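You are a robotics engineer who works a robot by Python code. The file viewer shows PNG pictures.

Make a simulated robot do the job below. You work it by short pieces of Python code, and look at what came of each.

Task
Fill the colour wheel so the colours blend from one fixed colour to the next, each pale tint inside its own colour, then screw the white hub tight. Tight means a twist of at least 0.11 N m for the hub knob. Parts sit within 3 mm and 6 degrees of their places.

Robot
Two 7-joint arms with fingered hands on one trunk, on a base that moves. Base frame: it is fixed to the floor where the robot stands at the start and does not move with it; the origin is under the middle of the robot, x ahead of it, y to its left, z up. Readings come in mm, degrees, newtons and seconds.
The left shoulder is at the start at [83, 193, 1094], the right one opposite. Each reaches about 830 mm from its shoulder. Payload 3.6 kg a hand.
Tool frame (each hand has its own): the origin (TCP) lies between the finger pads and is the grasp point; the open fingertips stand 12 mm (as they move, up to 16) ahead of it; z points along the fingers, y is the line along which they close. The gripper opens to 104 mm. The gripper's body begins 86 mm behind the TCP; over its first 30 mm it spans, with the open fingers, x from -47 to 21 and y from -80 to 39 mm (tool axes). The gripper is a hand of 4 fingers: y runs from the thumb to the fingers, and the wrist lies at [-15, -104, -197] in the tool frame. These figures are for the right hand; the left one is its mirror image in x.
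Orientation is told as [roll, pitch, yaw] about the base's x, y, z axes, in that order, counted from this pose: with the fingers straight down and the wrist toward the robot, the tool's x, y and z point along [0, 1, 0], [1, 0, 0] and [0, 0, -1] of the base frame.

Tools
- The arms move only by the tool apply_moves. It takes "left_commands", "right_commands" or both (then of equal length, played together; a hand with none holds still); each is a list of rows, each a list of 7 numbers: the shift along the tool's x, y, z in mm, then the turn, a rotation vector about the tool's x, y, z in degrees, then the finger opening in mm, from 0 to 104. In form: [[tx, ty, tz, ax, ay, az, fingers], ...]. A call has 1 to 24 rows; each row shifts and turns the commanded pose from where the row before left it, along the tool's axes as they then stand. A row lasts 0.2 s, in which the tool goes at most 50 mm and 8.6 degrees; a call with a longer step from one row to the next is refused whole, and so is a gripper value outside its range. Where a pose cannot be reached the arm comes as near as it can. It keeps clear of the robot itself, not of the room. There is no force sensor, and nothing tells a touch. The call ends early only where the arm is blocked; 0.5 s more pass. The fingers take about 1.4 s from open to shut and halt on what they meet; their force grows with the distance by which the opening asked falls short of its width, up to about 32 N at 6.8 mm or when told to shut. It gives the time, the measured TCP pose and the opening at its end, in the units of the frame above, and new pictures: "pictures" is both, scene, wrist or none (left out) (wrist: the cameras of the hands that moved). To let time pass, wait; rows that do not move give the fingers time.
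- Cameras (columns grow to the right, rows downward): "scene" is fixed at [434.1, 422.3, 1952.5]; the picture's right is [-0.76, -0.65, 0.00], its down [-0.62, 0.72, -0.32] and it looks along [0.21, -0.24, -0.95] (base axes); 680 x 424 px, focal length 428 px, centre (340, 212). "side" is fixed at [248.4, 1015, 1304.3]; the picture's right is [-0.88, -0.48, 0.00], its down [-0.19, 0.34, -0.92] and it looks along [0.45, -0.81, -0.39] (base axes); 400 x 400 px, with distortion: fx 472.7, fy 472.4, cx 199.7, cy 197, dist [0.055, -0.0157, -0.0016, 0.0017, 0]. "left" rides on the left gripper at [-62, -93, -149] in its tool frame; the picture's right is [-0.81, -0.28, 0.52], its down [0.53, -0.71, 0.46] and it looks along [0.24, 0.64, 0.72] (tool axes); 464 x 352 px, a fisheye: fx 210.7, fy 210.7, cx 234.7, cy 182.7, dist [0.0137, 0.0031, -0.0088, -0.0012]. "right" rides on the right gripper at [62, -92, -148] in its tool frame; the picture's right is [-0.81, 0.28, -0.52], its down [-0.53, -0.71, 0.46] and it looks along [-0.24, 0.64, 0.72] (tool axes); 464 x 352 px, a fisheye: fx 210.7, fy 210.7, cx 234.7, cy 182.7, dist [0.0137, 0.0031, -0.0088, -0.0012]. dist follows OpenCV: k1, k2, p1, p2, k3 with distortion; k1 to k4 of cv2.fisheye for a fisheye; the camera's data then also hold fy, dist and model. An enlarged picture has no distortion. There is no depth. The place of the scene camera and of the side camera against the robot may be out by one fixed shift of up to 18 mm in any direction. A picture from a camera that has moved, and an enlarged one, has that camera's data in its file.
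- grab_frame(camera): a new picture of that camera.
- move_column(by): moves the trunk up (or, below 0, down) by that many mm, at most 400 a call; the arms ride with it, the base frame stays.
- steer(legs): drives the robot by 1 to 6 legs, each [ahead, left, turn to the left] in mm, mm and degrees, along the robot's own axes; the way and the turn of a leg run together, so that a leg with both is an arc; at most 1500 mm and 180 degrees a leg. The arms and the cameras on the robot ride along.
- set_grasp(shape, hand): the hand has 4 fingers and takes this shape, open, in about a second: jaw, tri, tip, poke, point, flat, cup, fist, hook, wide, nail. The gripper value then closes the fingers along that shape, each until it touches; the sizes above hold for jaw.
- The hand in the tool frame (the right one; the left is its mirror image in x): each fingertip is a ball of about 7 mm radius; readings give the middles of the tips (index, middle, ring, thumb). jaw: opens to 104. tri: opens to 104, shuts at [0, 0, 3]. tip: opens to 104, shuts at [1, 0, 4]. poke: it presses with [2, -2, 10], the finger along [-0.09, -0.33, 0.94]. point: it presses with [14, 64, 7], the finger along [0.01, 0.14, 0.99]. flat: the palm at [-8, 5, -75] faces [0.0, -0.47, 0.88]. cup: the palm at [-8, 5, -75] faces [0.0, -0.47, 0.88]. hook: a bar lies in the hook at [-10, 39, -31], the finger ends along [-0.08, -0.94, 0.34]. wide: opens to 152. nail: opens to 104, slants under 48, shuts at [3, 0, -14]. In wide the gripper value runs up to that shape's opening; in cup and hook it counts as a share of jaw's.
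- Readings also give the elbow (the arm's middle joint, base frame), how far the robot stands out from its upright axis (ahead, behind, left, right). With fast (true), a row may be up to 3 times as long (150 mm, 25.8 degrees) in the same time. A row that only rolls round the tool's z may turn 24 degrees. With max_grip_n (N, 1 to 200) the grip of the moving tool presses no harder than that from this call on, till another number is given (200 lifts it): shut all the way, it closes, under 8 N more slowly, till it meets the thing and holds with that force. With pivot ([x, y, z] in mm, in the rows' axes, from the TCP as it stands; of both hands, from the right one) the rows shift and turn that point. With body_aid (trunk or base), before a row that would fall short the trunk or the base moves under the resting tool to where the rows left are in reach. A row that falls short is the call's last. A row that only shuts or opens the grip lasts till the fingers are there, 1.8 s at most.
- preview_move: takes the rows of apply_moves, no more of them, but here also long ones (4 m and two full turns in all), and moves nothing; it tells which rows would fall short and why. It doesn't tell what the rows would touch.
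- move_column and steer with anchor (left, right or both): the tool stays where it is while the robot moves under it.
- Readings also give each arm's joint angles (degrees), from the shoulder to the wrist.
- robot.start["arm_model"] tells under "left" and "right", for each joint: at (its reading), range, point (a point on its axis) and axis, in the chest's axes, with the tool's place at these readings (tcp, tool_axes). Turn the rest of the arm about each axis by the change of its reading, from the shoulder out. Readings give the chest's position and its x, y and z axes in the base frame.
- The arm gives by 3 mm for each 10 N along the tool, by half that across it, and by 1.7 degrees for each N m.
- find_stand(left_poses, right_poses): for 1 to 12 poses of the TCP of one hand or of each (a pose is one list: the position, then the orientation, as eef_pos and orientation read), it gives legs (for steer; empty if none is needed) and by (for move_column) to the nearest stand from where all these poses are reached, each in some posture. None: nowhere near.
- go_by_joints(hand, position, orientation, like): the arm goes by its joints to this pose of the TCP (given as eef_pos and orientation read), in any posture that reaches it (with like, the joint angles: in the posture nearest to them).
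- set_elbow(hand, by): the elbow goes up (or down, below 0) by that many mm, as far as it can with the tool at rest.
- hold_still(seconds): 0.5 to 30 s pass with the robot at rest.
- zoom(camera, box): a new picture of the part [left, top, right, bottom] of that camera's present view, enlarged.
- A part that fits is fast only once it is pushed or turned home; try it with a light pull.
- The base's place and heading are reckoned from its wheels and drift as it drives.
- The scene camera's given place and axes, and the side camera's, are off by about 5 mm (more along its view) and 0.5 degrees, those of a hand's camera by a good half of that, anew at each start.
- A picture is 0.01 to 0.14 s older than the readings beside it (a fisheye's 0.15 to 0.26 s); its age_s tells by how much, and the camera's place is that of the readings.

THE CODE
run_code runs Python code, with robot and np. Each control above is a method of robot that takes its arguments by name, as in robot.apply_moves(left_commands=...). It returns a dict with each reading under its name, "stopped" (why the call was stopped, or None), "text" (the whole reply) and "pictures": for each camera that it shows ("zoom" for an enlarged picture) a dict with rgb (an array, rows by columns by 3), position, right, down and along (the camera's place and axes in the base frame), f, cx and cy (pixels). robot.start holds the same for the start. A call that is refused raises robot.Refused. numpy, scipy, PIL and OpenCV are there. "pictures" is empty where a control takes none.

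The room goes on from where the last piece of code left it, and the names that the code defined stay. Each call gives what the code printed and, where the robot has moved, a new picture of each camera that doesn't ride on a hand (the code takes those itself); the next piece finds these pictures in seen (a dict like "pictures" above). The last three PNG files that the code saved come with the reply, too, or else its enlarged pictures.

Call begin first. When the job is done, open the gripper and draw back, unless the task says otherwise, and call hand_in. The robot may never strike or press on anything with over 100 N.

Request:
begin()

```text
The code runs in /workdir/runs/start0.
clock: 0.0
left_eef_pos: [445.1, 287.1, 1110.7]
left_orientation: [0.0, 0.0, 0.1]
left_width: 103.7
left_shape: jaw
left_fingertips: [[-5.7, 58.4, 3.1], [10.6, 58.5, 3.3], [27.9, 59.8, -0.2], [0.3, -59.3, 1.4]]
left_joint angles: [111.6, 62.0, -27.1, 119.3, 79.5, -115.2, 43.2]
left_elbow: [241.8, 461.4, 1089.9]
right_eef_pos: [436.4, -165.7, 1126.7]
right_orientation: [-0.1, 0.0, 0.1]
right_width: 103.8
right_shape: jaw
right_fingertips: [[5.4, 58.5, 3.1], [-10.5, 59.1, 3.4], [-27.5, 59.1, 0.1], [0.4, -58.8, 1.8]]
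right_joint angles: [132.7, 48.1, -50.0, 122.5, -95.8, 115.2, -113.2]
right_elbow: [299.6, -409.9, 1149.2]
trunk travel left (down, up): [-325.0, 211.0]
robot x, y, heading: [-1.9, 0.9, 0.1]
stands out: [522.0, 279.0, 540.0, 484.0]
chest position: [66.1, 0.2, 1104.0]
chest axes: [[0.8388, 0.0, -0.5444], [0.0, 1.0, 0.0], [0.5444, 0.0, 0.8388]]
at 0 s; pictures: scene, side
```

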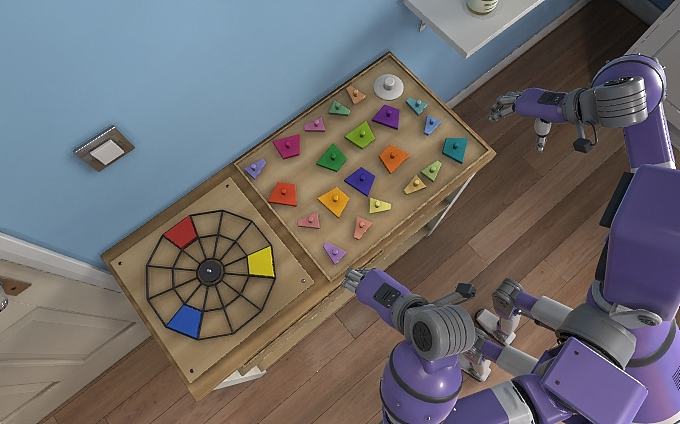

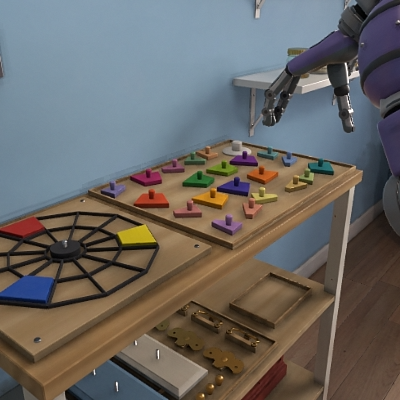

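```python
from PIL import Image
import cv2, json
print(robot.start.keys())
print(robot.start['arm_model'])
print({k:{kk:vv for kk,vv in v.items() if kk!='rgb'} for k,v in robot.start['pictures'].items()})
Z={}
r=robot.zoom(camera='scene',box=[110,170,320,380]); Z['wheel']=r['pictures']['zoom']
r=robot.zoom(camera='scene',box=[230,45,500,290]); Z['tray']=r['pictures']['zoom']
r=robot.zoom(camera='side',box=[0,180,200,340]); Z['wheel_s']=r['pictures']['zoom']
print(r['text'])
for k,v in Z.items():
    print(k,v['rgb'].shape,{kk:vv for kk,vv in v.items() if kk!='rgb'})
    Image.fromarray(v['rgb']).save(k+'.png')
```

```text
dict_keys(['stopped', 'text', 'clock', 'left_eef_pos', 'left_orientation', 'left_width', 'left_shape', 'left_fingertips', 'left_joint angles', 'left_elbow', 'right_eef_pos', 'right_orientation', 'right_width', 'right_shape', 'right_fingertips', 'right_joint angles', 'right_elbow', 'trunk travel left (down, up)', 'robot x, y, heading', 'stands out', 'chest position', 'chest axes', 'pictures', 'arm_model'])
{'left': {'at': [111.59, 62.0, -27.13, 119.34, 79.53, -115.17, 43.2], 'range': [[-66.0, 170.0], [-23.0, 147.0], [-147.0, 147.0], [2.0, 144.0], [-164.0, 164.0], [-115.0, 115.0], [-172.0, 172.0]], 'point': [[20.0, 124.6, 0.0], [20.0, 192.6, 0.0], [60.9, 275.2, 16.2], [157.6, 461.8, 82.4], [153.4, 424.2, 171.3], [119.5, 302.9, 321.3], [171.2, 302.9, 302.4]], 'axis': [[0.0, -1.0, 0.0], [-0.368, 0.0, 0.9298], [-0.4366, -0.8829, -0.1728], [0.8985, -0.4178, -0.1349], [0.173, 0.6192, -0.7659], [-0.2336, -0.7296, -0.6427], [-0.9396, -0.0007, 0.3424]], 'slides': [False, False, False, False, False, False, False], 'tcp': [314.5, 288.0, 212.7], 'tool_axes': [[-0.001, 1.0, -0.0007], [0.8389, 0.0012, 0.5443], [0.5443, 0.0, -0.8389]]}, 'right': {'at': [132.7, 48.1, -50.03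, 122.5, -95.82, 115.16, -113.23], 'range': [[-66.0, 170.0], [-23.0, 147.0], [-147.0, 147.0], [2.0, 144.0], [-164.0, 164.0], [-115.0, 115.0], [-172.0, 172.0]], 'point': [[20.0, -124.6, 0.0], [20.0, -192.6, 0.0], [65.9, -262.3, 42.4], [172.7, -409.9, 166.4], [158.9, -343.5, 235.3], [104.5, -180.7, 329.5], [156.2, -180.7, 310.6]], 'axis': [[0.0, -1.0, 0.0], [0.6781, 0.0, -0.735], [0.4909, -0.7443, 0.4529], [-0.8711, -0.4291, 0.239], [-0.2776, 0.8316, 0.481], [-0.3147, 0.3943, -0.8634], [0.9396, 0.0004, -0.3423]], 'slides': [False, False, False, False, False, False, False], 'tcp': [299.5, -165.6, 220.9], 'tool_axes': [[-0.0004, 1.0, 0.0], [0.8388, 0.0004, 0.5444], [0.5444, 0.0002, -0.8388]]}}
{'scene': {'position': array([ 434.1,  422.3, 1952.5]), 'right': array([-0.7583, -0.6519,  0.    ]), 'down': array([-0.6175,  0.7183, -0.3206]), 'along': array([ 0.209 , -0.2431, -0.9472]), 'f': 428.2, 'cx': 340.0, 'cy': 212.0, 'age_s': 0.114}, 'right': {'position': array([ 342.9, -105. , 1275.8]), 'right': array([ 0.2747, -0.8099,  0.5183]), 'down': array([-0.7128, -0.5334, -0.4556]), 'along': array([ 0.6454, -0.2443, -0.7238]), 'f': 210.7, 'cx': 234.7, 'cy': 182.7, 'fy': 210.7, 'dist': array([ 0.0137,  0.0031, -0.0088, -0.0012]), 'model': 'fisheye', 'age_s': 0.185}, 'left': {'position': array([ 353.8,  224.9, 1258.9]), 'right': array([-0.2753, -0.8098, -0.518 ]), 'down': array([-0.7151,  0.5326, -0.4528]), 'along': array([ 0.6426,  0.2457, -0.7257]), 'f': 210.7, 'cx': 234.7, 'cy': 182.7, 'fy': 210.7, 'dist': array([ 0.0137,  0.0031, -0.0088, -0.0012]), 'model': 'fisheye', 'age_s': 0.242}, 'side': {'position': array([ 248.4, 1015. , 1304.3]), 'right': array([-0.8752, -0.4837,  0.    ]), 'down': array([-0.1896,  0.343 , -0.92  ]), 'along': array([ 0.445 , -0.8052, -0.392 ]), 'f': 472.7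, 'cx': 199.7, 'cy': 197.0, 'fy': 472.4, 'dist': array([ 0.055 , -0.0157, -0.0016,  0.0017,  0.    ]), 'model': 'radial', 'age_s': 0.113}}
2.01 times; it has an f, cx and cy of its own
wheel (424, 680, 3) {'position': array([ 434.1,  422.3, 1952.5]), 'right': array([-0.7583, -0.6519,  0.    ]), 'down': array([-0.6175,  0.7183, -0.3206]), 'along': array([ 0.209 , -0.2431, -0.9472]), 'f': 864.5, 'cx': 592.4, 'cy': 84.8, 'age_s': 0.114}
tray (424, 680, 3) {'position': array([ 434.1,  422.3, 1952.5]), 'right': array([-0.7583, -0.6519,  0.    ]), 'down': array([-0.6175,  0.7183, -0.3206]), 'along': array([ 0.209 , -0.2431, -0.9472]), 'f': 741.0, 'cx': 296.7, 'cy': 289.0, 'age_s': 0.114}
wheel_s (400, 400, 3) {'position': array([ 248.4, 1015. , 1304.3]), 'right': array([-0.8752, -0.4837,  0.    ]), 'down': array([-0.1896,  0.343 , -0.92  ]), 'along': array([ 0.445 , -0.8052, -0.392 ]), 'f': 952.2, 'cx': 399.3, 'cy': 73.4, 'age_s': 0.113}
at 0 s; pictures: wheel.png, tray.png, wheel_s.png
```

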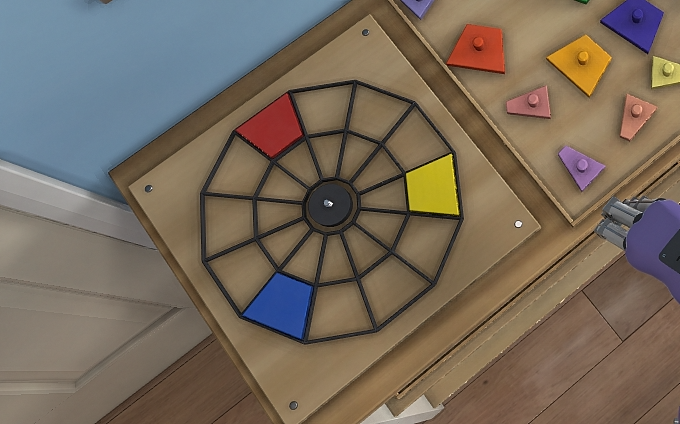

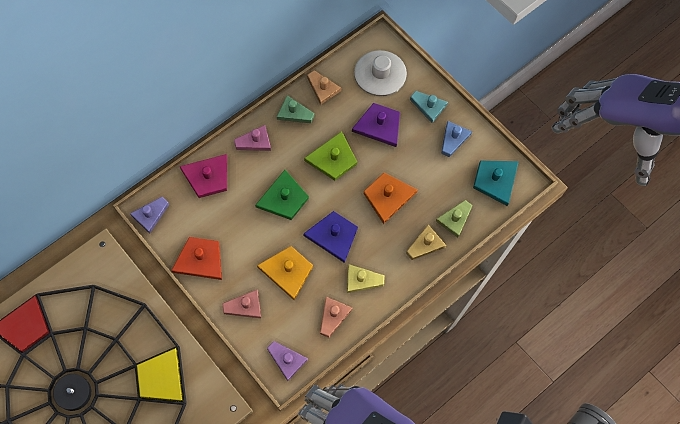

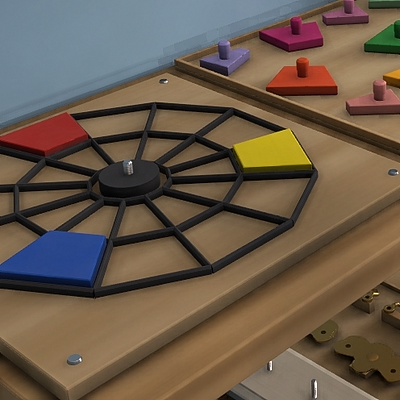

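```python
def zoom(cam,box,name=None):
    r=robot.zoom(camera=cam,box=[int(b) for b in box]); p=r['pictures']['zoom']
    if name: Image.fromarray(p['rgb']).save(name+'.png')
    return p
Z['t1']=zoom('scene',[235,120,385,270],'t1')
Z['t2']=zoom('scene',[320,65,480,205],'t2')
Z['ts']=zoom('side',[150,120,350,260],'ts')
```

```text
at 0 s; pictures: t1.png, t2.png, ts.png
```

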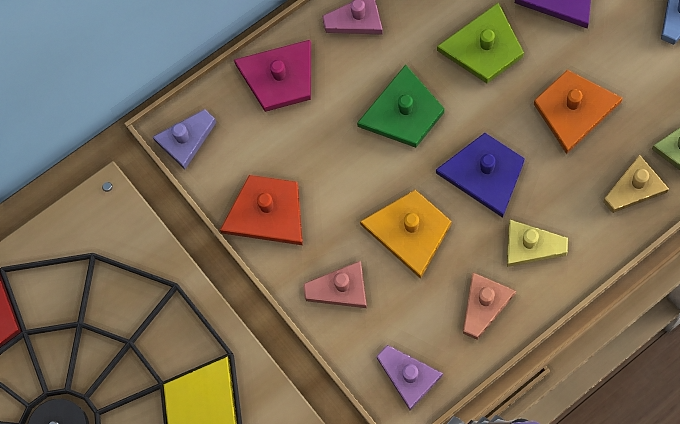

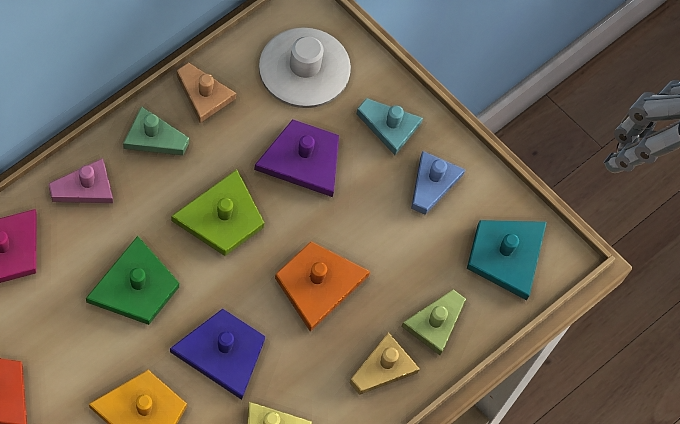

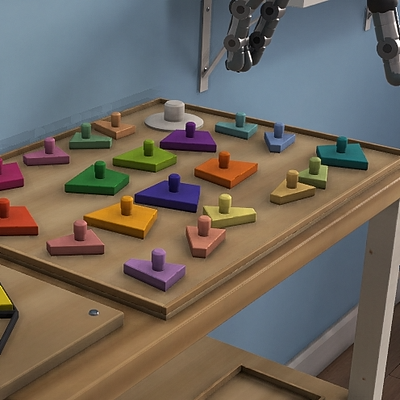

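```python
from scipy.spatial.transform import Rotation as Rot
from scipy.optimize import least_squares
np.set_printoptions(precision=2,suppress=True,linewidth=160)
def camR(p): return np.array([p['right'],p['down'],p['along']],float)
def ray(p,u,v):
    f=p['f']; fy=p.get('fy',f); m=p.get('model')
    if m=='fisheye':
        K=np.array([[f,0,p['cx']],[0,fy,p['cy']],[0,0,1.]])
        x,y=cv2.fisheye.undistortPoints(np.array([[[u,v]]],float),K,np.array(p['dist'],float))[0,0]
    elif m=='radial':
        K=np.array([[f,0,p['cx']],[0,fy,p['cy']],[0,0,1.]])
        x,y=cv2.undistortPoints(np.array([[[u,v]]],float),K,np.array(p['dist'],float))[0,0]
    else: x,y=(u-p['cx'])/f,(v-p['cy'])/fy
    d=camR(p).T@np.array([x,y,1.]); return np.array(p['position'],float),d/np.linalg.norm(d)
def proj(p,P):
    P=np.atleast_2d(np.array(P,float)); c=(P-p['position'])@camR(p).T
    f=p['f']; fy=p.get('fy',f); m=p.get('model')
    x=c[:,0]/c[:,2]; y=c[:,1]/c[:,2]
    if m=='fisheye':
        r=np.hypot(c[:,0],c[:,1]); th=np.arctan2(r,c[:,2]); k=p['dist']
        td=th*(1+k[0]*th**2+k[1]*th**4+k[2]*th**6+k[3]*th**8)
        x=td*c[:,0]/np.maximum(r,1e-9); y=td*c[:,1]/np.maximum(r,1e-9)
    elif m=='radial':
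        k1,k2,p1,p2,k3=p['dist']; r2=x*x+y*y; g=1+k1*r2+k2*r2**2+k3*r2**3
        x,y=x*g+2*p1*x*y+p2*(r2+2*x*x), y*g+p1*(r2+2*y*y)+2*p2*x*y
    return np.c_[f*x+p['cx'],fy*y+p['cy']]
def onz(p,u,v,z):
    o,d=ray(p,u,v); return o+d*(z-o[2])/d[2]
def tri(obs):
    A=np.zeros((3,3)); b=np.zeros(3); rs=[ray(*o) for o in obs]
    for o,d in rs:
        M=np.eye(3)-np.outer(d,d); A+=M; b+=M@o
    X=np.linalg.solve(A,b)
    return X,[round(float(np.linalg.norm(np.cross(X-o,d))),1) for o,d in rs]
print('stud',tri([(Z['wheel'],328,203),(Z['wheel_s'],128,163)]))
print('screw',tri([(Z['wheel'],518,224),(Z['wheel_s'],393,172)]))
print('screw',tri([(Z['wheel'],293.5,405),(Z['wheel_s'],74,359)]))
print('screw',tri([(Z['wheel'],365,33),(Z['wheel_s'],163.5,81)]))
print('yel',tri([(Z['wheel'],459,215),(Z['wheel_s'],312,165)]))
print('hub',tri([(Z['t2'],307,49),(Z['ts'],174,103)]))
print('lilac',tri([(Z['t1'],410,371),(Z['ts'],158,252)]))
print('teal',tri([(Z['t2'],511,240),(Z['ts'],341,139)]))
print('orange',tri([(Z['t2'],319,269),(Z['ts'],223,154)]))
```

```text
stud (array([813.75, 481.36, 902.49]), [2.2, 2.2])
screw (array([623.14, 346.19, 879.31]), [1.3, 1.3])
screw (array([680.27, 673.86, 881.31]), [3.1, 3.1])
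screw (array([949.14, 289.98, 880.2 ]), [0.3, 0.3])
yel (array([684.35, 386.4 , 889.53]), [1.6, 1.6])
hub (array([ 818.86, -245.3 ,  897.94]), [1.1, 1.1])
lilac (array([609.42, 240.17, 899.7 ]), [1.1, 1.1])
teal (array([ 552.74, -207.5 ,  895.3 ]), [0.2, 0.2])
orange (array([666.91, -69.92, 896.93]), [0.4, 0.4])
at 0 s; pictures: none, as the robot has not moved
```

```python
def rectify(p,z,xr,yr,s=1.0,interp=cv2.INTER_CUBIC):
    # picture up = +x, left = +y ; s px per mm
    xs=np.arange(xr[1],xr[0],-1/s); ys=np.arange(yr[1],yr[0],-1/s)
    X,Y=np.meshgrid(xs,ys,indexing='ij')
    uv=proj(p,np.c_[X.ravel(),Y.ravel(),np.full(X.size,z)]).astype(np.float32)
    return cv2.remap(p['rgb'],uv[:,0].reshape(X.shape),uv[:,1].reshape(X.shape),interp)
def grid(im,xr,yr,s,step=100):
    im=im.copy()
    for x in range(int(np.ceil(xr[0]/step))*step,int(xr[1]),step):
        v=int((xr[1]-x)*s); cv2.line(im,(0,v),(12,v),(255,255,255),1); cv2.putText(im,str(x),(14,v+4),0,0.4,(255,255,255),1)
    for y in range(int(np.ceil(yr[0]/step))*step,int(yr[1]),step):
        u=int((yr[1]-y)*s); cv2.line(im,(u,0),(u,12),(255,255,255),1); cv2.putText(im,str(y),(u-12,24),0,0.4,(255,255,255),1)
    return im
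Z['all']=zoom('scene',[90,40,510,400])
xr,yr=(450,1050),(-380,760)
Image.fromarray(grid(rectify(Z['all'],882,xr,yr,1.2),xr,yr,1.2)).save('top.png')
Image.fromarray(np.hstack([robot.start['pictures']['left']['rgb'],robot.start['pictures']['right']['rgb']])).save('hands.png')
```

```text
at 0 s; pictures: top.png, hands.png
```

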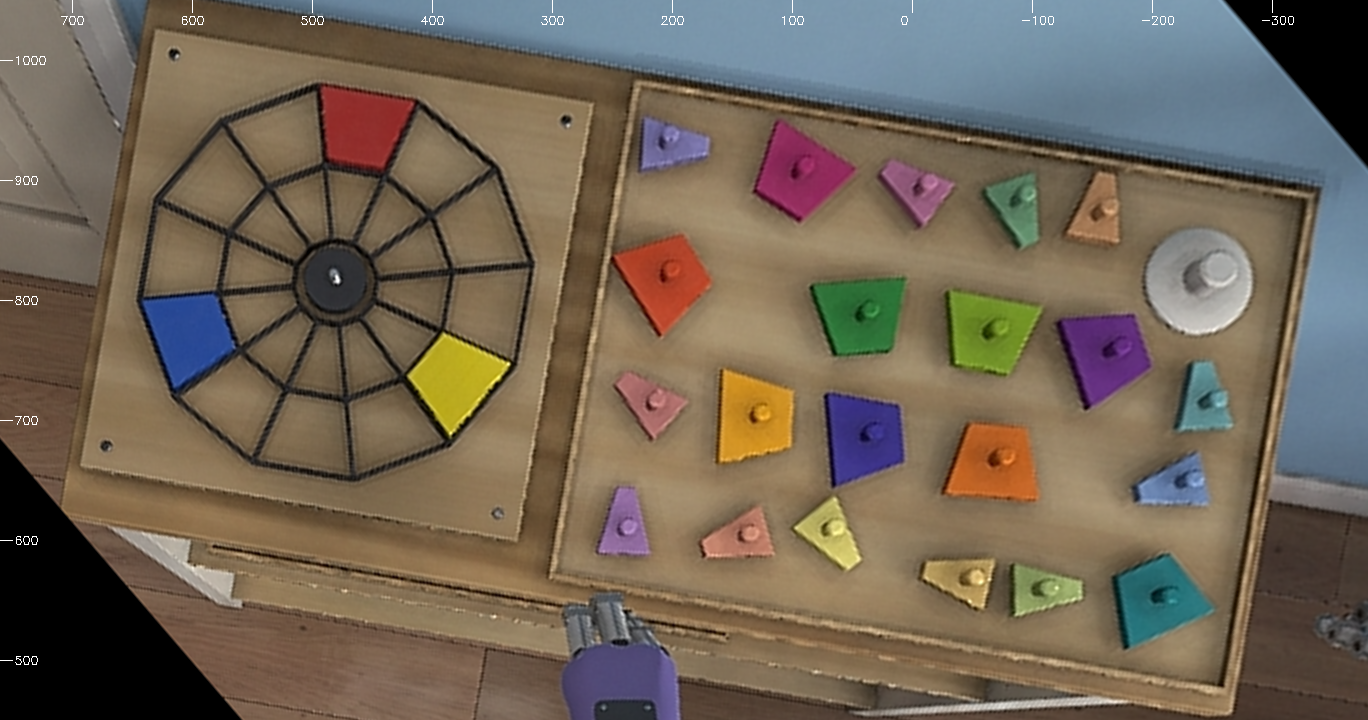

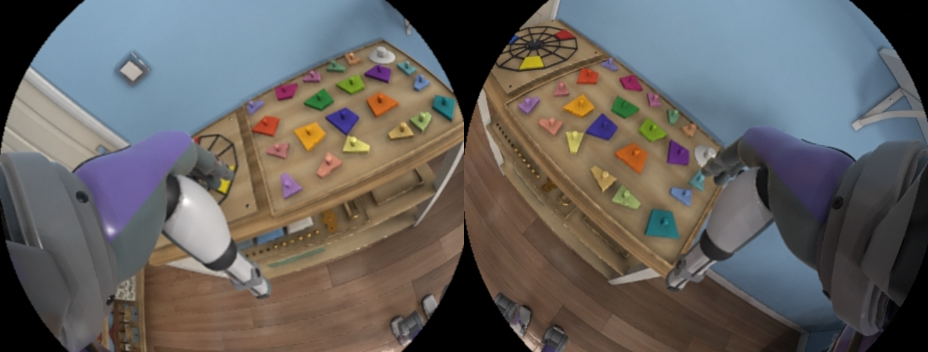

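```python
import time
p=zoom('scene',[400,180,680,424],'base')
for sh in ['tri','tip','nail']:
    r=robot.set_grasp(shape=sh,hand='left')
    print(sh,r['left_width'],r['left_fingertips'])
    for w in [40,25,13]:
        r=robot.apply_moves(left_commands=[[0,0,0,0,0,0,w]])
        print('  ',w,r['left_width'],r['left_fingertips'],r['clock'])
    zoom('left',[130,90,370,330],'L_'+sh) if sh!='nail' else None
print(r['text'])
```

```text
tri 102.0 [[-8.1, 57.8, 2.7], [9.5, 60.0, 4.5], [24.7, -6.2, -52.2], [0.3, -59.3, 1.4]]
   40 37.6 [[-8.6, 26.9, 3.9], [9.1, 26.1, 3.2], [25.4, -6.8, -54.6], [-0.2, -27.1, 2.9]] 2.6
   25 21.4 [[-8.6, 18.7, 3.6], [8.6, 17.5, 2.3], [25.0, -6.9, -56.5], [0.7, -16.9, 2.2]] 3.7
   13 12.5 [[-7.6, 9.5, 1.6], [9.5, 10.5, 2.0], [25.1, -7.1, -57.3], [-1.2, -5.4, -0.2]] 4.6
tip 96.0 [[-0.6, 56.9, 3.0], [8.5, -5.0, -45.9], [24.8, -6.4, -54.6], [0.1, -58.9, 1.6]]
   40 39.0 [[0.5, 27.1, 4.1], [8.9, -4.5, -48.1], [24.8, -6.4, -54.6], [0.1, -27.8, 3.4]] 7.1
   25 23.6 [[0.3, 19.2, 3.8], [8.9, -4.5, -48.1], [24.3, -7.0, -55.5], [-0.2, -20.3, 3.1]] 8.2
   13 13.4 [[-2.2, 4.0, 0.7], [8.6, -3.7, -49.3], [24.9, -6.7, -58.2], [-1.1, -7.0, -0.8]] 9.1
nail 102.2 [[0.4, 57.4, 3.2], [9.0, -4.0, -47.4], [24.8, -7.2, -54.8], [0.1, -59.9, 2.4]]
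   40 40.5 [[-1.4, 27.0, -14.7], [9.0, -4.0, -47.4], [24.8, -7.2, -54.8], [-0.9, -29.6, -14.7]] 11.5
   25 22.8 [[-3.8, 16.6, -15.3], [9.4, -3.9, -48.3], [24.8, -7.1, -55.9], [-2.5, -18.2, -15.8]] 12.8
   13 12.8 [[-3.0, 12.9, -12.9], [9.0, -4.0, -47.8], [25.1, -7.2, -54.4], [-3.4, -14.8, -15.3]] 14.0
clock: 14.0
left_eef_pos: [445.1, 287.1, 1110.8]
left_orientation: [0.0, 0.0, 0.1]
left_width: 12.8
left_shape: nail
left_fingertips: [[-3.0, 12.9, -12.9], [9.0, -4.0, -47.8], [25.1, -7.2, -54.4], [-3.4, -14.8, -15.3]]
left_joint angles: [111.6, 62.0, -27.1, 119.3, 79.5, -115.2, 43.2]
left_elbow: [241.8, 461.4, 1089.9]
right_eef_pos: [436.4, -165.7, 1126.7]
right_orientation: [-0.1, 0.0, 0.1]
right_width: 103.8
right_shape: jaw
right_fingertips: [[5.4, 58.5, 3.1], [-10.5, 59.1, 3.4], [-27.5, 59.1, 0.1], [0.4, -58.8, 1.8]]
right_joint angles: [132.7, 48.1, -50.0, 122.5, -95.8, 115.2, -113.2]
right_elbow: [299.6, -409.9, 1149.2]
left joints allow a turn about the tool's z of: [130.0, -50.0]
trunk travel left (down, up): [-325.0, 211.0]
robot x, y, heading: [-1.9, 0.9, 0.1]
stands out: [513.0, 279.0, 540.0, 484.0]
chest position: [66.1, 0.2, 1104.0]
chest axes: [[0.8388, 0.0, -0.5444], [0.0, 1.0, 0.0], [0.5444, 0.0, 0.8388]]
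at 14 s; pictures: scene, side, base.png, L_tri.png, L_tip.png
```

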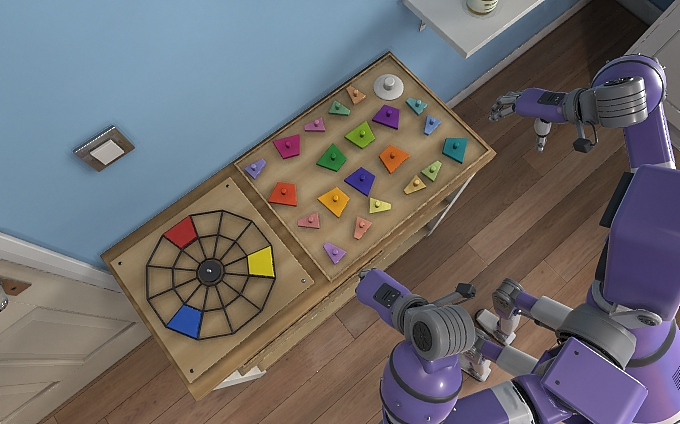

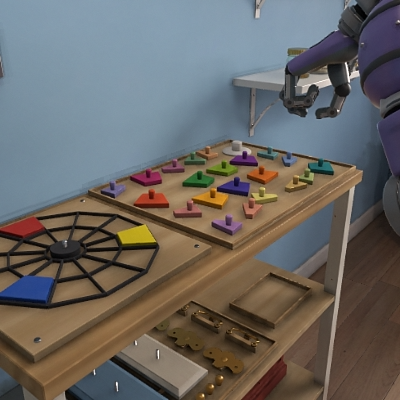

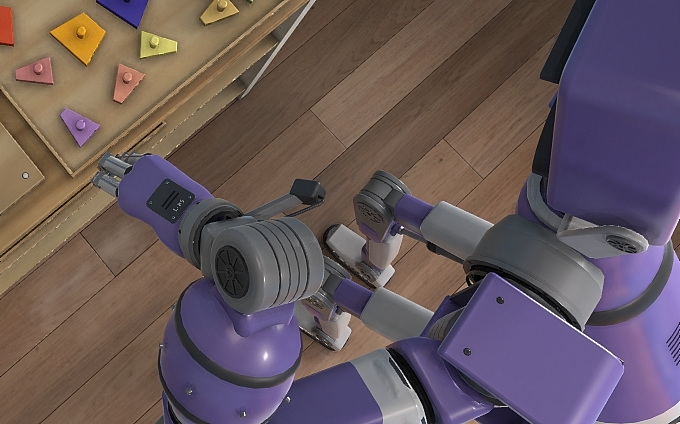

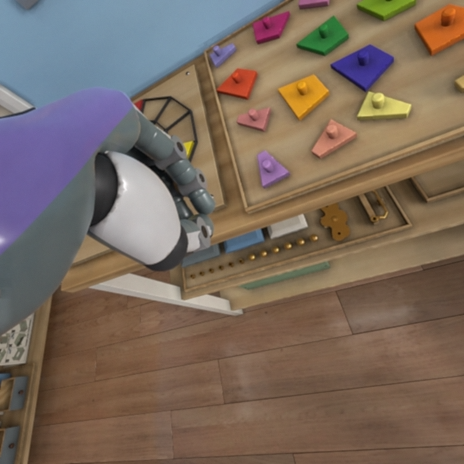

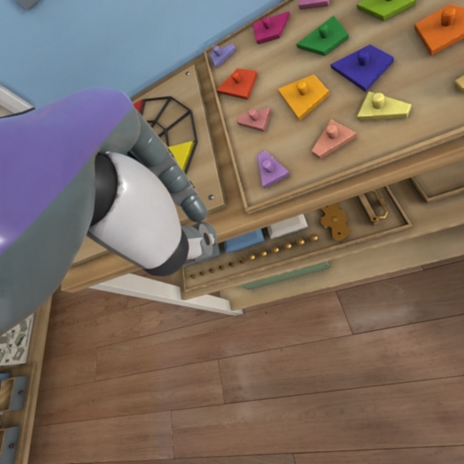

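```python
r=robot.set_grasp(shape='tri',hand='left')
print('feet',onz(Z['all'] if 0 else p,330,240,0),onz(p,300,320,0),'knee',onz(p,380,185,450), 'leg',onz(p,243,97,0))
AM=robot.start['arm_model']
def fk_chest(hand,q,full=False):
    m=AM[hand]; R=np.eye(3); t=np.zeros(3); pts=[];axs=[]
    for i in range(7):
        a=np.array(m['axis'][i]); a=a/np.linalg.norm(a); pt=np.array(m['point'][i])
        pts.append(R@pt+t); axs.append(R@a)
        Ri=Rot.from_rotvec(a*np.radians(q[i]-m['at'][i])).as_matrix()
        t=R@(pt-Ri@pt)+t; R=R@Ri
    P=R@np.array(m['tcp'])+t; T=R@np.array(m['tool_axes']).T
    return (P,T,np.array(pts),np.array(axs)) if full else (P,T)
R0=np.array([[0,1,0],[1,0,0],[0,0,-1.]]).T
def ori2R(o): return Rot.from_euler('xyz',o,degrees=True).as_matrix()@R0
def ik(hand,P,T,C,CR,q0,iters=60):
    Pc=CR.T@(np.array(P,float)-C); Tc=CR.T@T
    rg=np.array(AM[hand]['range']); q=np.array(q0,float)
    for it in range(iters):
        p_,t_,pts,axs=fk_chest(hand,q,True)
        e=np.r_[Pc-p_,200*Rot.from_matrix(Tc@t_.T).as_rotvec()]
        if np.linalg.norm(e)<0.5: return q,True
        J=np.vstack([np.cross(axs,p_-pts).T,200*axs.T])
        act=np.ones(7)
        for _ in range(3):
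            Ja=J*act
            dq=np.degrees(Ja.T@np.linalg.solve(Ja@Ja.T+100*np.eye(6),e))
            bad=((q<=rg[:,0]+2.01)&(dq<0))|((q>=rg[:,1]-2.01)&(dq>0))
            if not bad.any(): break
            act[bad]=0
        s=np.abs(dq).max()
        if s>15: dq*=15/s
        q=np.clip(q+dq,rg[:,0]+2,rg[:,1]-2)
    return q,False
C=np.array(r['chest position']); CR=np.array(r['chest axes']).T
P,T,pts,axs=fk_chest('left',r['left_joint angles'],True); print(C+CR@P); print(C+pts@CR.T)
def yawrange(hand,P,C,CR,q0,y0=0):
    q,ok=ik(hand,P,ori2R([0,0,y0]),C,CR,q0,150)
    if not ok: return None
    out=[]
    for s in (-1,1):
        qq=q.copy(); y=y0
        while abs(y-y0)<200:
            qq,ok=ik(hand,P,ori2R([0,0,y+s*10]),C,CR,qq)
            if not ok: break
            y+=s*10
        out.append(y)
    return out
t0=time.time()
for dz in [0,150]:
  print('dz',dz)
  for x in [350,450,550,650,720]:
    print(x,[ (y,yawrange('left',[x,y,900-dz],C,CR,r['left_joint angles'])) for y in [500,350,200,50,-100,-250]])
print(time.time()-t0)
```

```text
feet [  73.76 -102.71    0.  ] [ 19.55 104.83   0.  ] knee [ 142.3  -136.44  450.  ] leg [ 470.28 -261.33    0.  ]
[ 445.76  288.47 1111.42]
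[[  82.88  124.8  1093.11]
 [  82.88  192.8  1093.11]
 [ 126.    275.4  1084.44]
 [ 243.14  462.01 1087.36]
 [ 288.01  424.48 1164.26]
 [ 341.24  303.31 1308.64]
 [ 374.33  303.33 1264.65]]
dz 0
350 [(500, [-140, 200]), (350, None), (200, None), (50, None), (-100, [-200, 60]), (-250, None)]
450 [(500, [-150, 170]), (350, [-200, 130]), (200, [-200, 110]), (50, [-200, 110]), (-100, [-200, 90]), (-250, [-130, 0])]
550 [(500, [-60, 150]), (350, [-140, 160]), (200, [-190, 140]), (50, [-190, 130]), (-100, [-130, 70]), (-250, None)]
650 [(500, [-20, 90]), (350, [-60, 110]), (200, [-90, 110]), (50, [-100, 80]), (-100, [-80, 40]), (-250, None)]
720 [(500, None), (350, [-30, 70]), (200, [-50, 70]), (50, [-60, 50]), (-100, [-30, 0]), (-250, None)]
dz 150
350 [(500, [-170, 150]), (350, [-200, 110]), (200, None), (50, [0, 50]), (-100, [-200, 50]), (-250, None)]
450 [(500, [-140, 170]), (350, [-200, 120]), (200, [-200, 90]), (50, [-200, 80]), (-100, [-200, 90]), (-250, [-120, 0])]
550 [(500, [-50, 140]), (350, [-120, 170]), (200, [-190, 120]), (50, [-160, 120]), (-100, [-120, 60]), (-250, None)]
650 [(500, [-10, 80]), (350, [-50, 100]), (200, [-80, 100]), (50, [-90, 70]), (-100, [-70, 30]), (-250, None)]
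720 [(500, None), (350, [-20, 60]), (200, [-40, 60]), (50, [-50, 40]), (-100, None), (-250, None)]
6.977046251296997
at 15 s; pictures: scene, side
```

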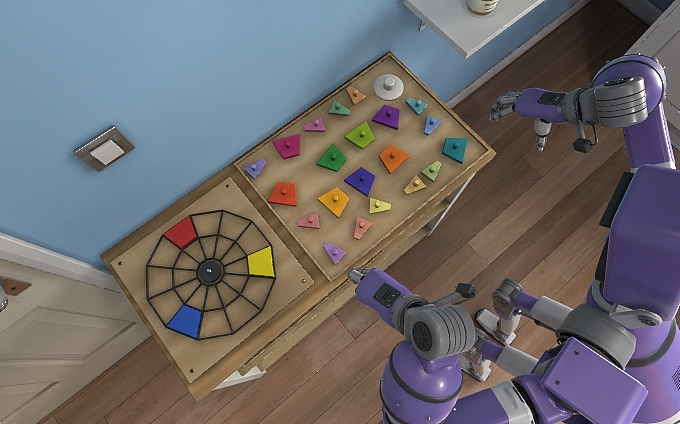

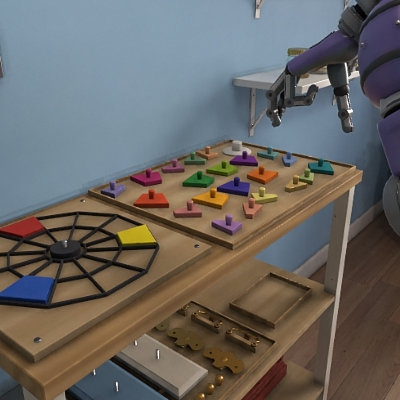

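```python
def mosaic(cam,box,k=5):
    W,H=(680,424) if cam=='scene' else (400,400)
    base=robot.start['pictures'][cam]; f=base['f']*k
    x0,y0,x1,y1=box
    out=dict(position=base['position'],right=base['right'],down=base['down'],along=base['along'],f=f,cx=(base['cx']-x0)*k,cy=(base['cy']-y0)*k)
    w,h=int((x1-x0)*k),int((y1-y0)*k)
    acc=np.zeros((h,w,3),np.float32); wt=np.zeros((h,w),np.float32)
    bw,bh=W//k,H//k
    nx=max(1,int(np.ceil((x1-x0-bw)/(bw*0.88)))+1); ny=max(1,int(np.ceil((y1-y0-bh)/(bh*0.88)))+1)
    for bx in np.linspace(x0,x1-bw,nx):
        for by in np.linspace(y0,y1-bh,ny):
            p=zoom(cam,[bx,by,bx+bw,by+bh])
            Ko=np.array([[f,0,out['cx']],[0,f,out['cy']],[0,0,1]]); Kp=np.array([[p['f'],0,p['cx']],[0,p['f'],p['cy']],[0,0,1]])
            Hm=Ko@camR(out)@np.linalg.inv(camR(p))@np.linalg.inv(Kp)
            hh,ww=p['rgb'].shape[:2]
            m=np.minimum.outer(np.minimum(np.arange(hh),np.arange(hh)[::-1]),np.minimum(np.arange(ww),np.arange(ww)[::-1])).astype(np.float32)
            m=np.clip(m-1,0,20)
            mw=cv2.warpPerspective(m,Hm,(w,h)); acc+=cv2.warpPerspective(p['rgb'].astype(np.float32),Hm,(w,h),flags=cv2.INTER_CUBIC)*mw[...,None]; wt+=mw
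    out['rgb']=np.clip(acc/np.maximum(wt,1e-6)[...,None],0,255).astype(np.uint8)
    return out
t0=time.time()
MS=mosaic('scene',[105,45,500,385],5)
MD=mosaic('side',[0,130,360,365],5)
print(time.time()-t0)
Image.fromarray(MS['rgb']).save('MS.png'); Image.fromarray(MD['rgb']).save('MD.png')
print(robot.hold_still(seconds=0.5)['clock'])
```

```text
51.513514280319214
15.8
at 16 s; pictures: scene, side, MS.png, MD.png
```

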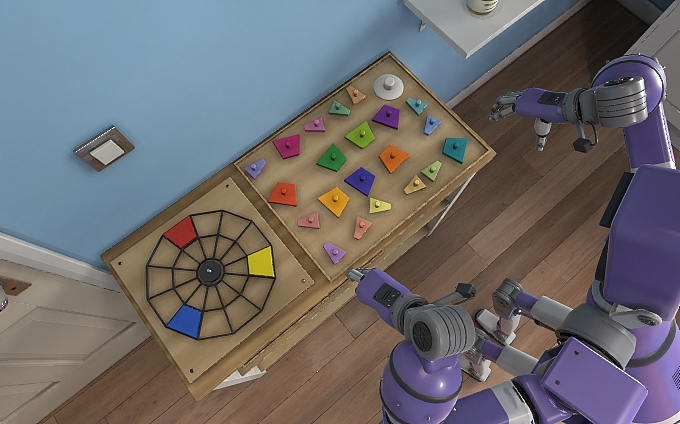

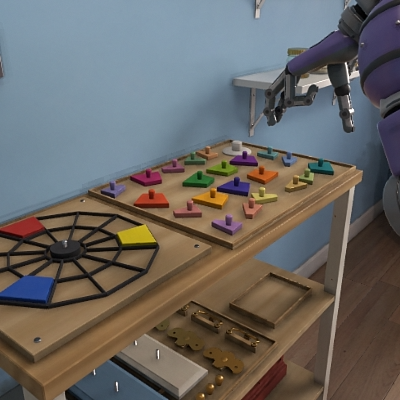

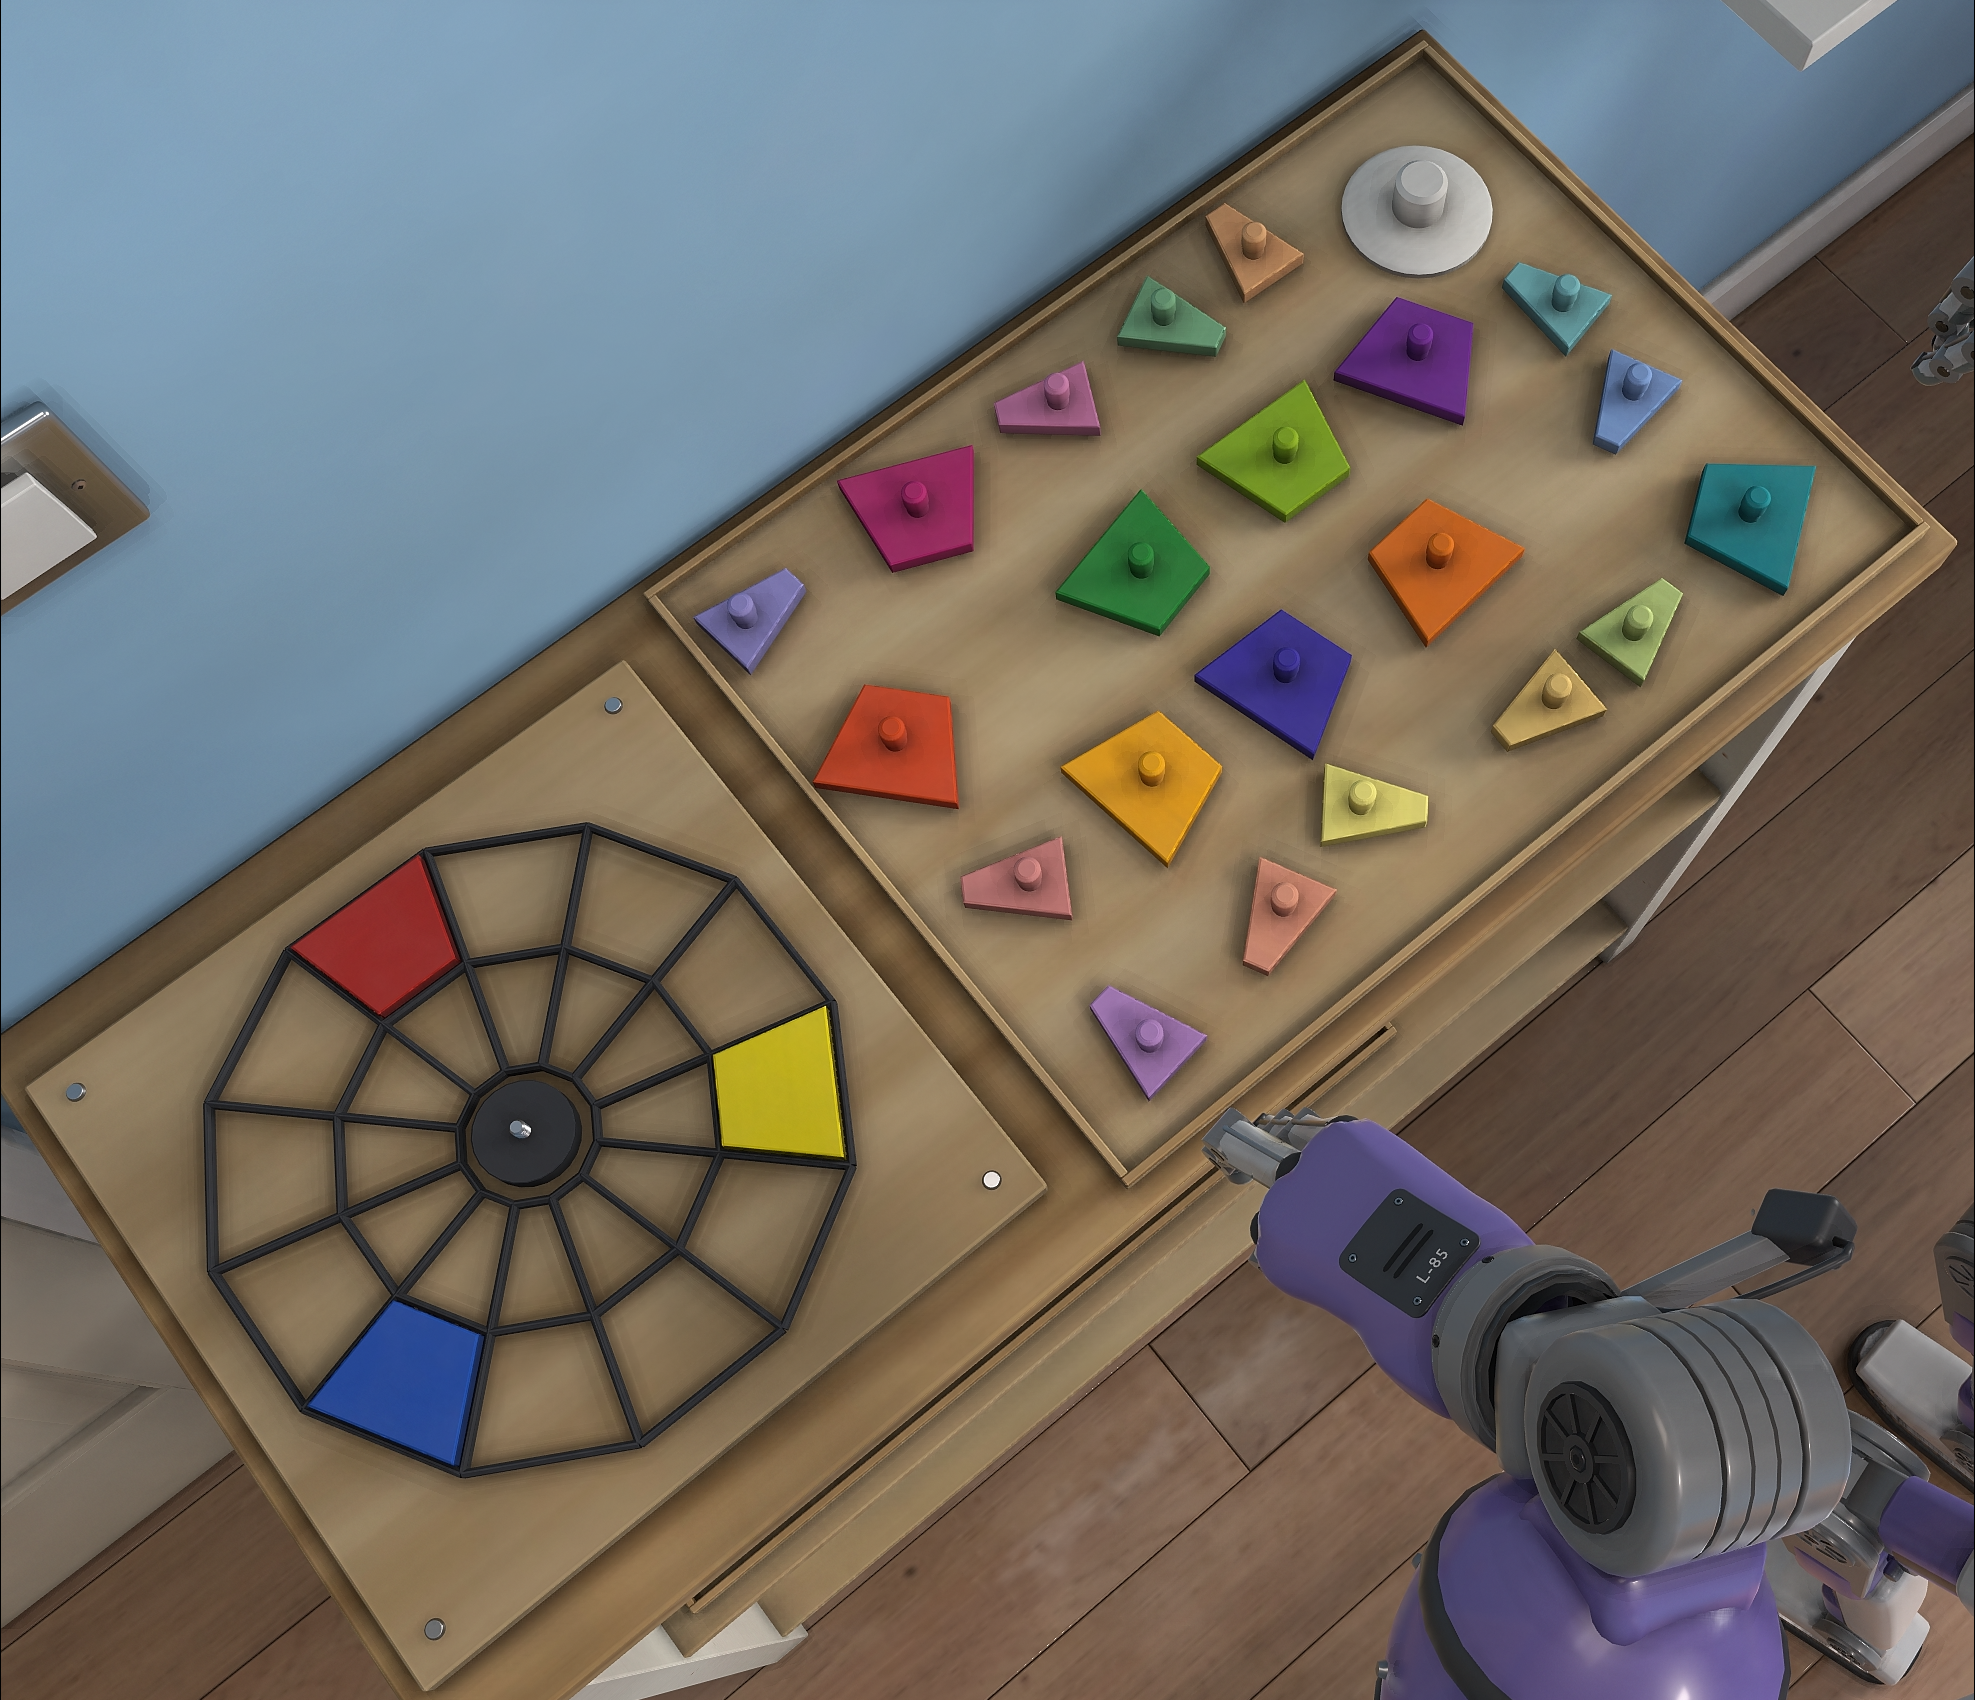

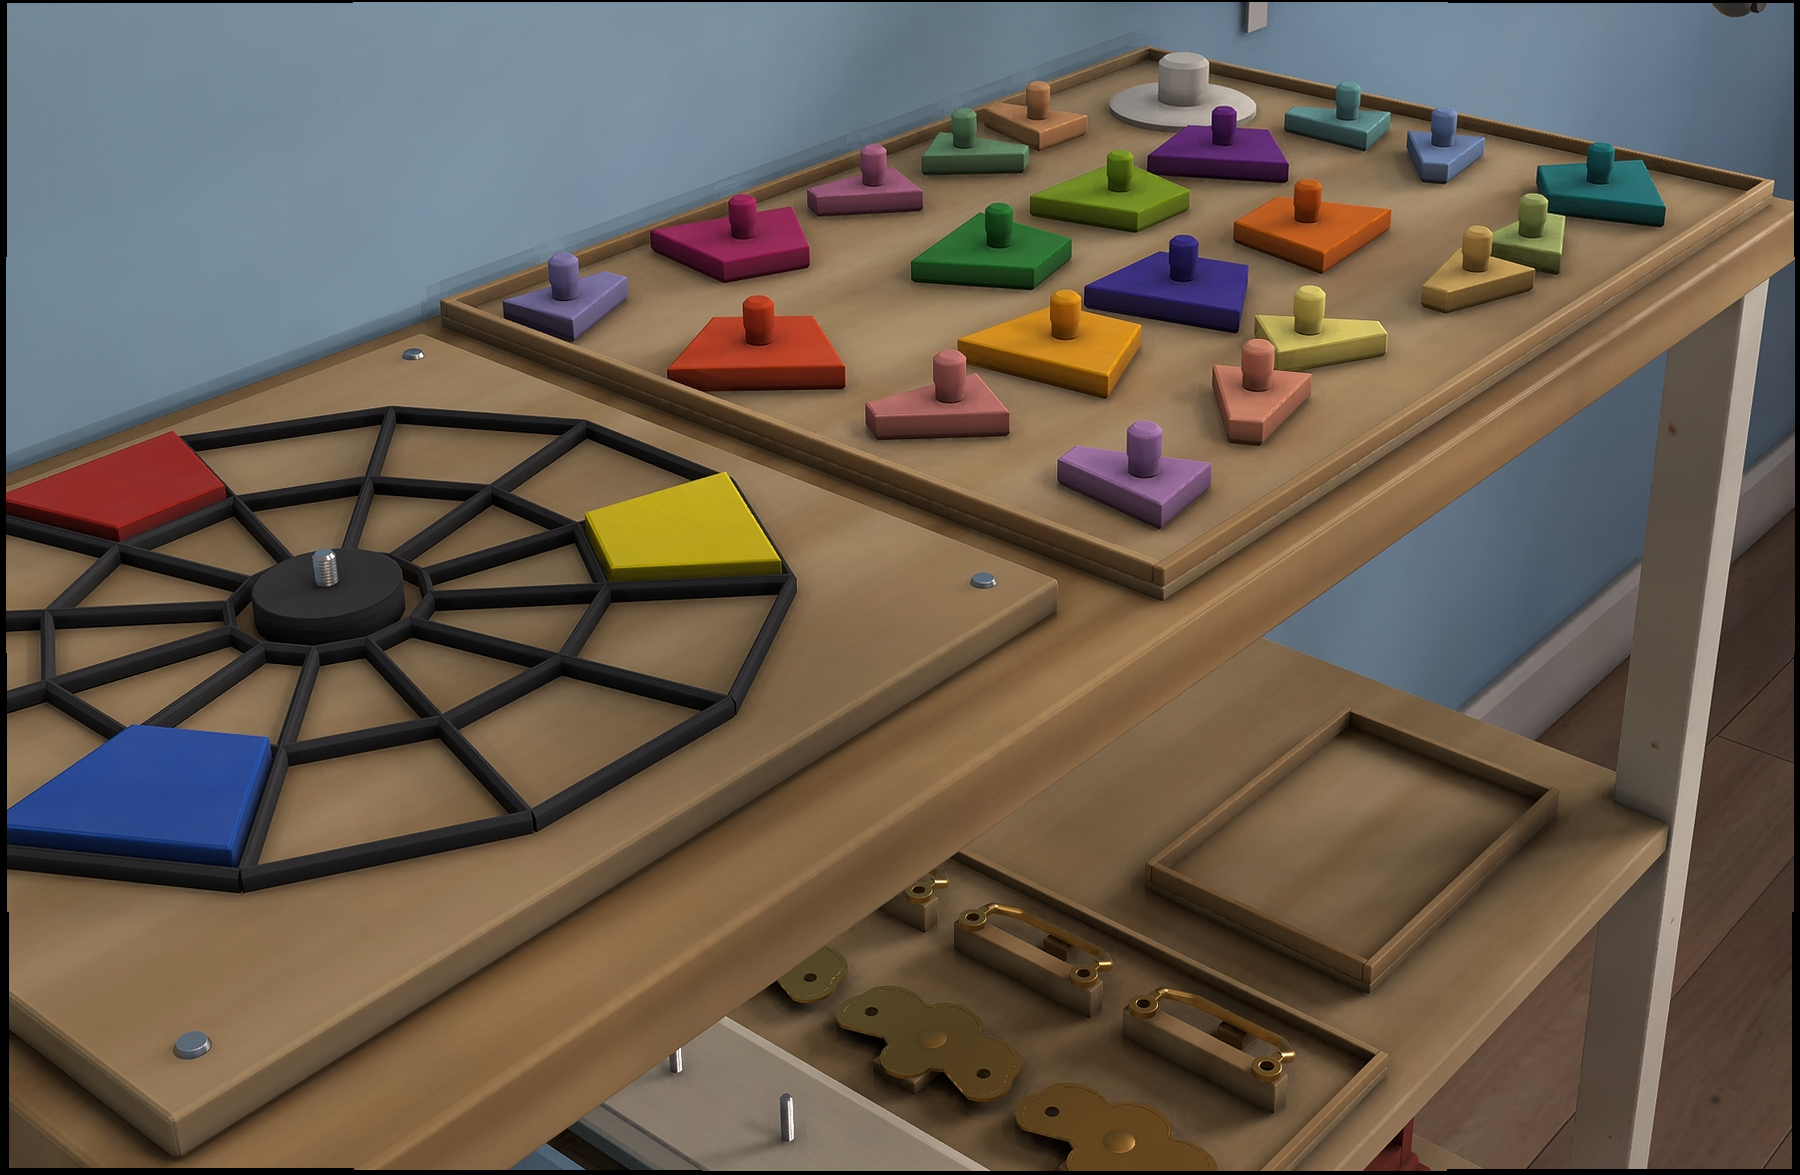

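```python
KN={'p9':((740,605),(563,258)),'B11':((915,492),(742,199)),'p11':((1057,383),(873,148)),'p6':((1163,298),(964,112)),'p2':((1255,232),(1038,86)),
'B10':((1421,333),(1224,110)),'p7':((1568,284),(1348,86)),'p8':((1639,373),(1444,111)),'B7':((1757,496),(1601,147)),'B5':((1286,436),(1120,154)),
'B6':((1141,552),(999,208)),'B2':((1441,543),(1308,184)),'B9':((1288,657),(1184,240)),'B1':((892,727),(758,301)),'B3':((1153,762),(1065,295)),
'p4':((1364,792),(1310,291)),'p3':((1559,685),(1478,231)),'p5':((1640,616),(1533,199)),'p0':((1028,868),(949,356)),'p1':((1286,894),(1258,345)),'p10':((1151,1031),(1144,428))}
# wheel vertices: index j lies between sector j and j+1 (clockwise)
OUT_S={0:(426,851),1:(587,827),2:(735,879),3:(832,1000),4:(851,1163),5:(783,1329),6:(640,1443),7:(463,1473),8:(303,1410),9:(211,1271),10:(208,1104),11:(288,950)}
OUT_D={1:(392,409),2:(585,423),4:(793,578),5:(733,701),6:(532,814),7:(242,872)}
MID_S={0:(467,963),1:(566,949),2:(653,982),4:(720,1154),5:(679,1249),6:(594,1313),7:(491,1332),9:(342,1216),10:(338,1114),11:(385,1023)}
MID_D={0:(233,498),1:(371,480),2:(491,489),4:(606,588),5:(560,658),6:(441,718),7:(283,750),9:(48,683),10:(48,611),11:(117,547)}
INN_S={0:(509,1070),1:(544,1067),2:(578,1078),3:(596,1106),4:(597,1140),5:(582,1176),6:(552,1199),7:(514,1205),8:(481,1192),9:(461,1164),10:(459,1129),11:(476,1095)}
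def adj(p,d):
    q=dict(p); Rm=Rot.from_rotvec(np.radians(d[3:6])).as_matrix()
    q['position']=np.array(p['position'])+d[:3]
    for k in('right','down','along'): q[k]=Rm@np.array(p[k])
    return q
def wv(w,j,R): 
    a=np.radians(w[2]-15-30*j); return np.array([w[0]+R*np.cos(a),w[1]+R*np.sin(a),w[3]])
names=list(KN)
def res(x):
    a=adj(MS,x[:6]); b=adj(MD,x[6:12]); w=x[12:16]; Ro,Rm,Ri,zk=x[16:20]; xy=x[20:].reshape(-1,2)
    e=[x[:3]/5,x[3:6]/.5,x[6:9]/5,x[9:12]/.5]
    for i,n in enumerate(names):
        P=[*xy[i],zk]; e+=[proj(a,P)[0]-KN[n][0],proj(b,P)[0]-KN[n][1]]
    for D,c,R in((OUT_S,a,Ro),(OUT_D,b,Ro),(MID_S,a,Rm),(MID_D,b,Rm),(INN_S,a,Ri)):
        for j,uv in D.items(): e.append((proj(c,wv(w,j,R))[0]-uv)/1.5)
    return np.concatenate(e)
x0=np.r_[np.zeros(12),815,481,-10,884,165,97,35,898,np.array([onz(MS,*KN[n][0],898)[:2] for n in names]).ravel()]
s=least_squares(res,x0); x=s.x; print(x[:20],np.std(s.fun),np.abs(s.fun).max())
DS,DD=x[:6].copy(),x[6:12].copy(); MSa,MDa=adj(MS,DS),adj(MD,DD)
KXY={n:x[20:].reshape(-1,2)[i] for i,n in enumerate(names)}; print(KXY)
for nm,a,b in [('hub',(1422,179),(1184,59)),('stud',(516,1128),(323,552)),('screw',(613,705),(413,353)),('screw',(992,1180),(983,578)),('screw',(434,1629),(192,1042)),
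 ('boardc',(1046,1187),(1056,581)),('boardc',(625,660),(421,334)),('yel',(845,1158),(780,558)),('yel',(826,1007),(726,473)),('yel',(712,1053),(586,514)),('yel',(722,1146),(612,568)),
 ('B1',(958,803),(844,367)),('B1',(948,697),(813,316)),('B1',(865,685),(713,317)),('B1',(814,781),(669,369)),('lil',(1149,1096),(1163,504)),('lil',(1206,1039),(1210,462)),('lil',(1091,1003),(1059,459)),('lil',(1109,986),(1074,446)),('tray',(1127,1177),(1160,570))]:
    print(nm,tri([(MSa,*a),(MDa,*b)]))
```

```text
[  0.71   1.58   1.22   0.13  -0.06  -0.26  -0.71  -1.58  -1.22  -0.38   0.     0.13 813.24 482.51 -10.06 890.66 163.84  97.25  35.38 908.26] 0.5659590964590236 2.1134266033129734
{'p9': array([926.7 , 208.63]), 'B11': array([901.35,  98.61]), 'p11': array([887.03,  -2.25]), 'p6': array([877.2 , -81.78]), 'p2': array([ 865.63, -148.28]), 'B10': array([ 752.71, -157.85]), 'p7': array([ 709.3 , -236.32]), 'p8': array([ 644.62, -216.34]), 'B7': array([ 550.21, -196.47]), 'B5': array([768.83, -58.94]), 'B6': array([783.61,  46.2 ]), 'B2': array([663.71, -62.88]), 'B9': array([684.29,  42.37]), 'B1': array([817.13, 207.62]), 'B3': array([700.47, 133.88]), 'p4': array([606.14,  75.4 ]), 'p3': array([565.28, -38.02]), 'p5': array([556.45, -97.59]), 'p0': array([711.31, 219.47]), 'p1': array([601.84, 144.44]), 'p10': array([607.83, 243.69])}
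hub (array([ 814.76, -237.64,  908.79]), [0.3, 0.3])
stud (array([813.2 , 483.24, 910.06]), [0.2, 0.2])
screw (array([947.85, 290.66, 886.2 ]), [0.4, 0.4])
screw (array([621.86, 348.92, 887.05]), [0.0, 0.0])
screw (array([679.83, 674.35, 886.6 ]), [0.2, 0.2])
boardc (array([599.48, 333.9 , 884.65]), [0.1, 0.1])
boardc (array([963.24, 267.8 , 883.79]), [0.1, 0.1])
yel (array([683.12, 388.98, 897.8 ]), [0.4, 0.4])
yel (array([743.07, 338.72, 896.25]), [0.2, 0.2])
yel (array([769.97, 392.95, 895.86]), [0.9, 0.9])
yel (array([733.23, 423.8 , 896.97]), [0.4, 0.4])
B1 (array([768.85, 212.47, 887.98]), [0.1, 0.1])
B1 (array([812.79, 171.16, 888.73]), [0.5, 0.5])
B1 (array([851.75, 195.1 , 888.84]), [0.2, 0.2])
B1 (array([834.76, 252.56, 888.2 ]), [0.4, 0.4])
lil (array([589.13, 266.03, 888.98]), [0.5, 0.5])
lil (array([586.73, 225.51, 890.42]), [0.3, 0.3])
lil (array([643.51, 248.6 , 888.07]), [0.3, 0.3])
lil (array([642.64, 236.18, 888.87]), [0.2, 0.2])
tray (array([571.99, 303.52, 882.24]), [0.2, 0.2])
at 16 s; pictures: none, as the robot has not moved
```

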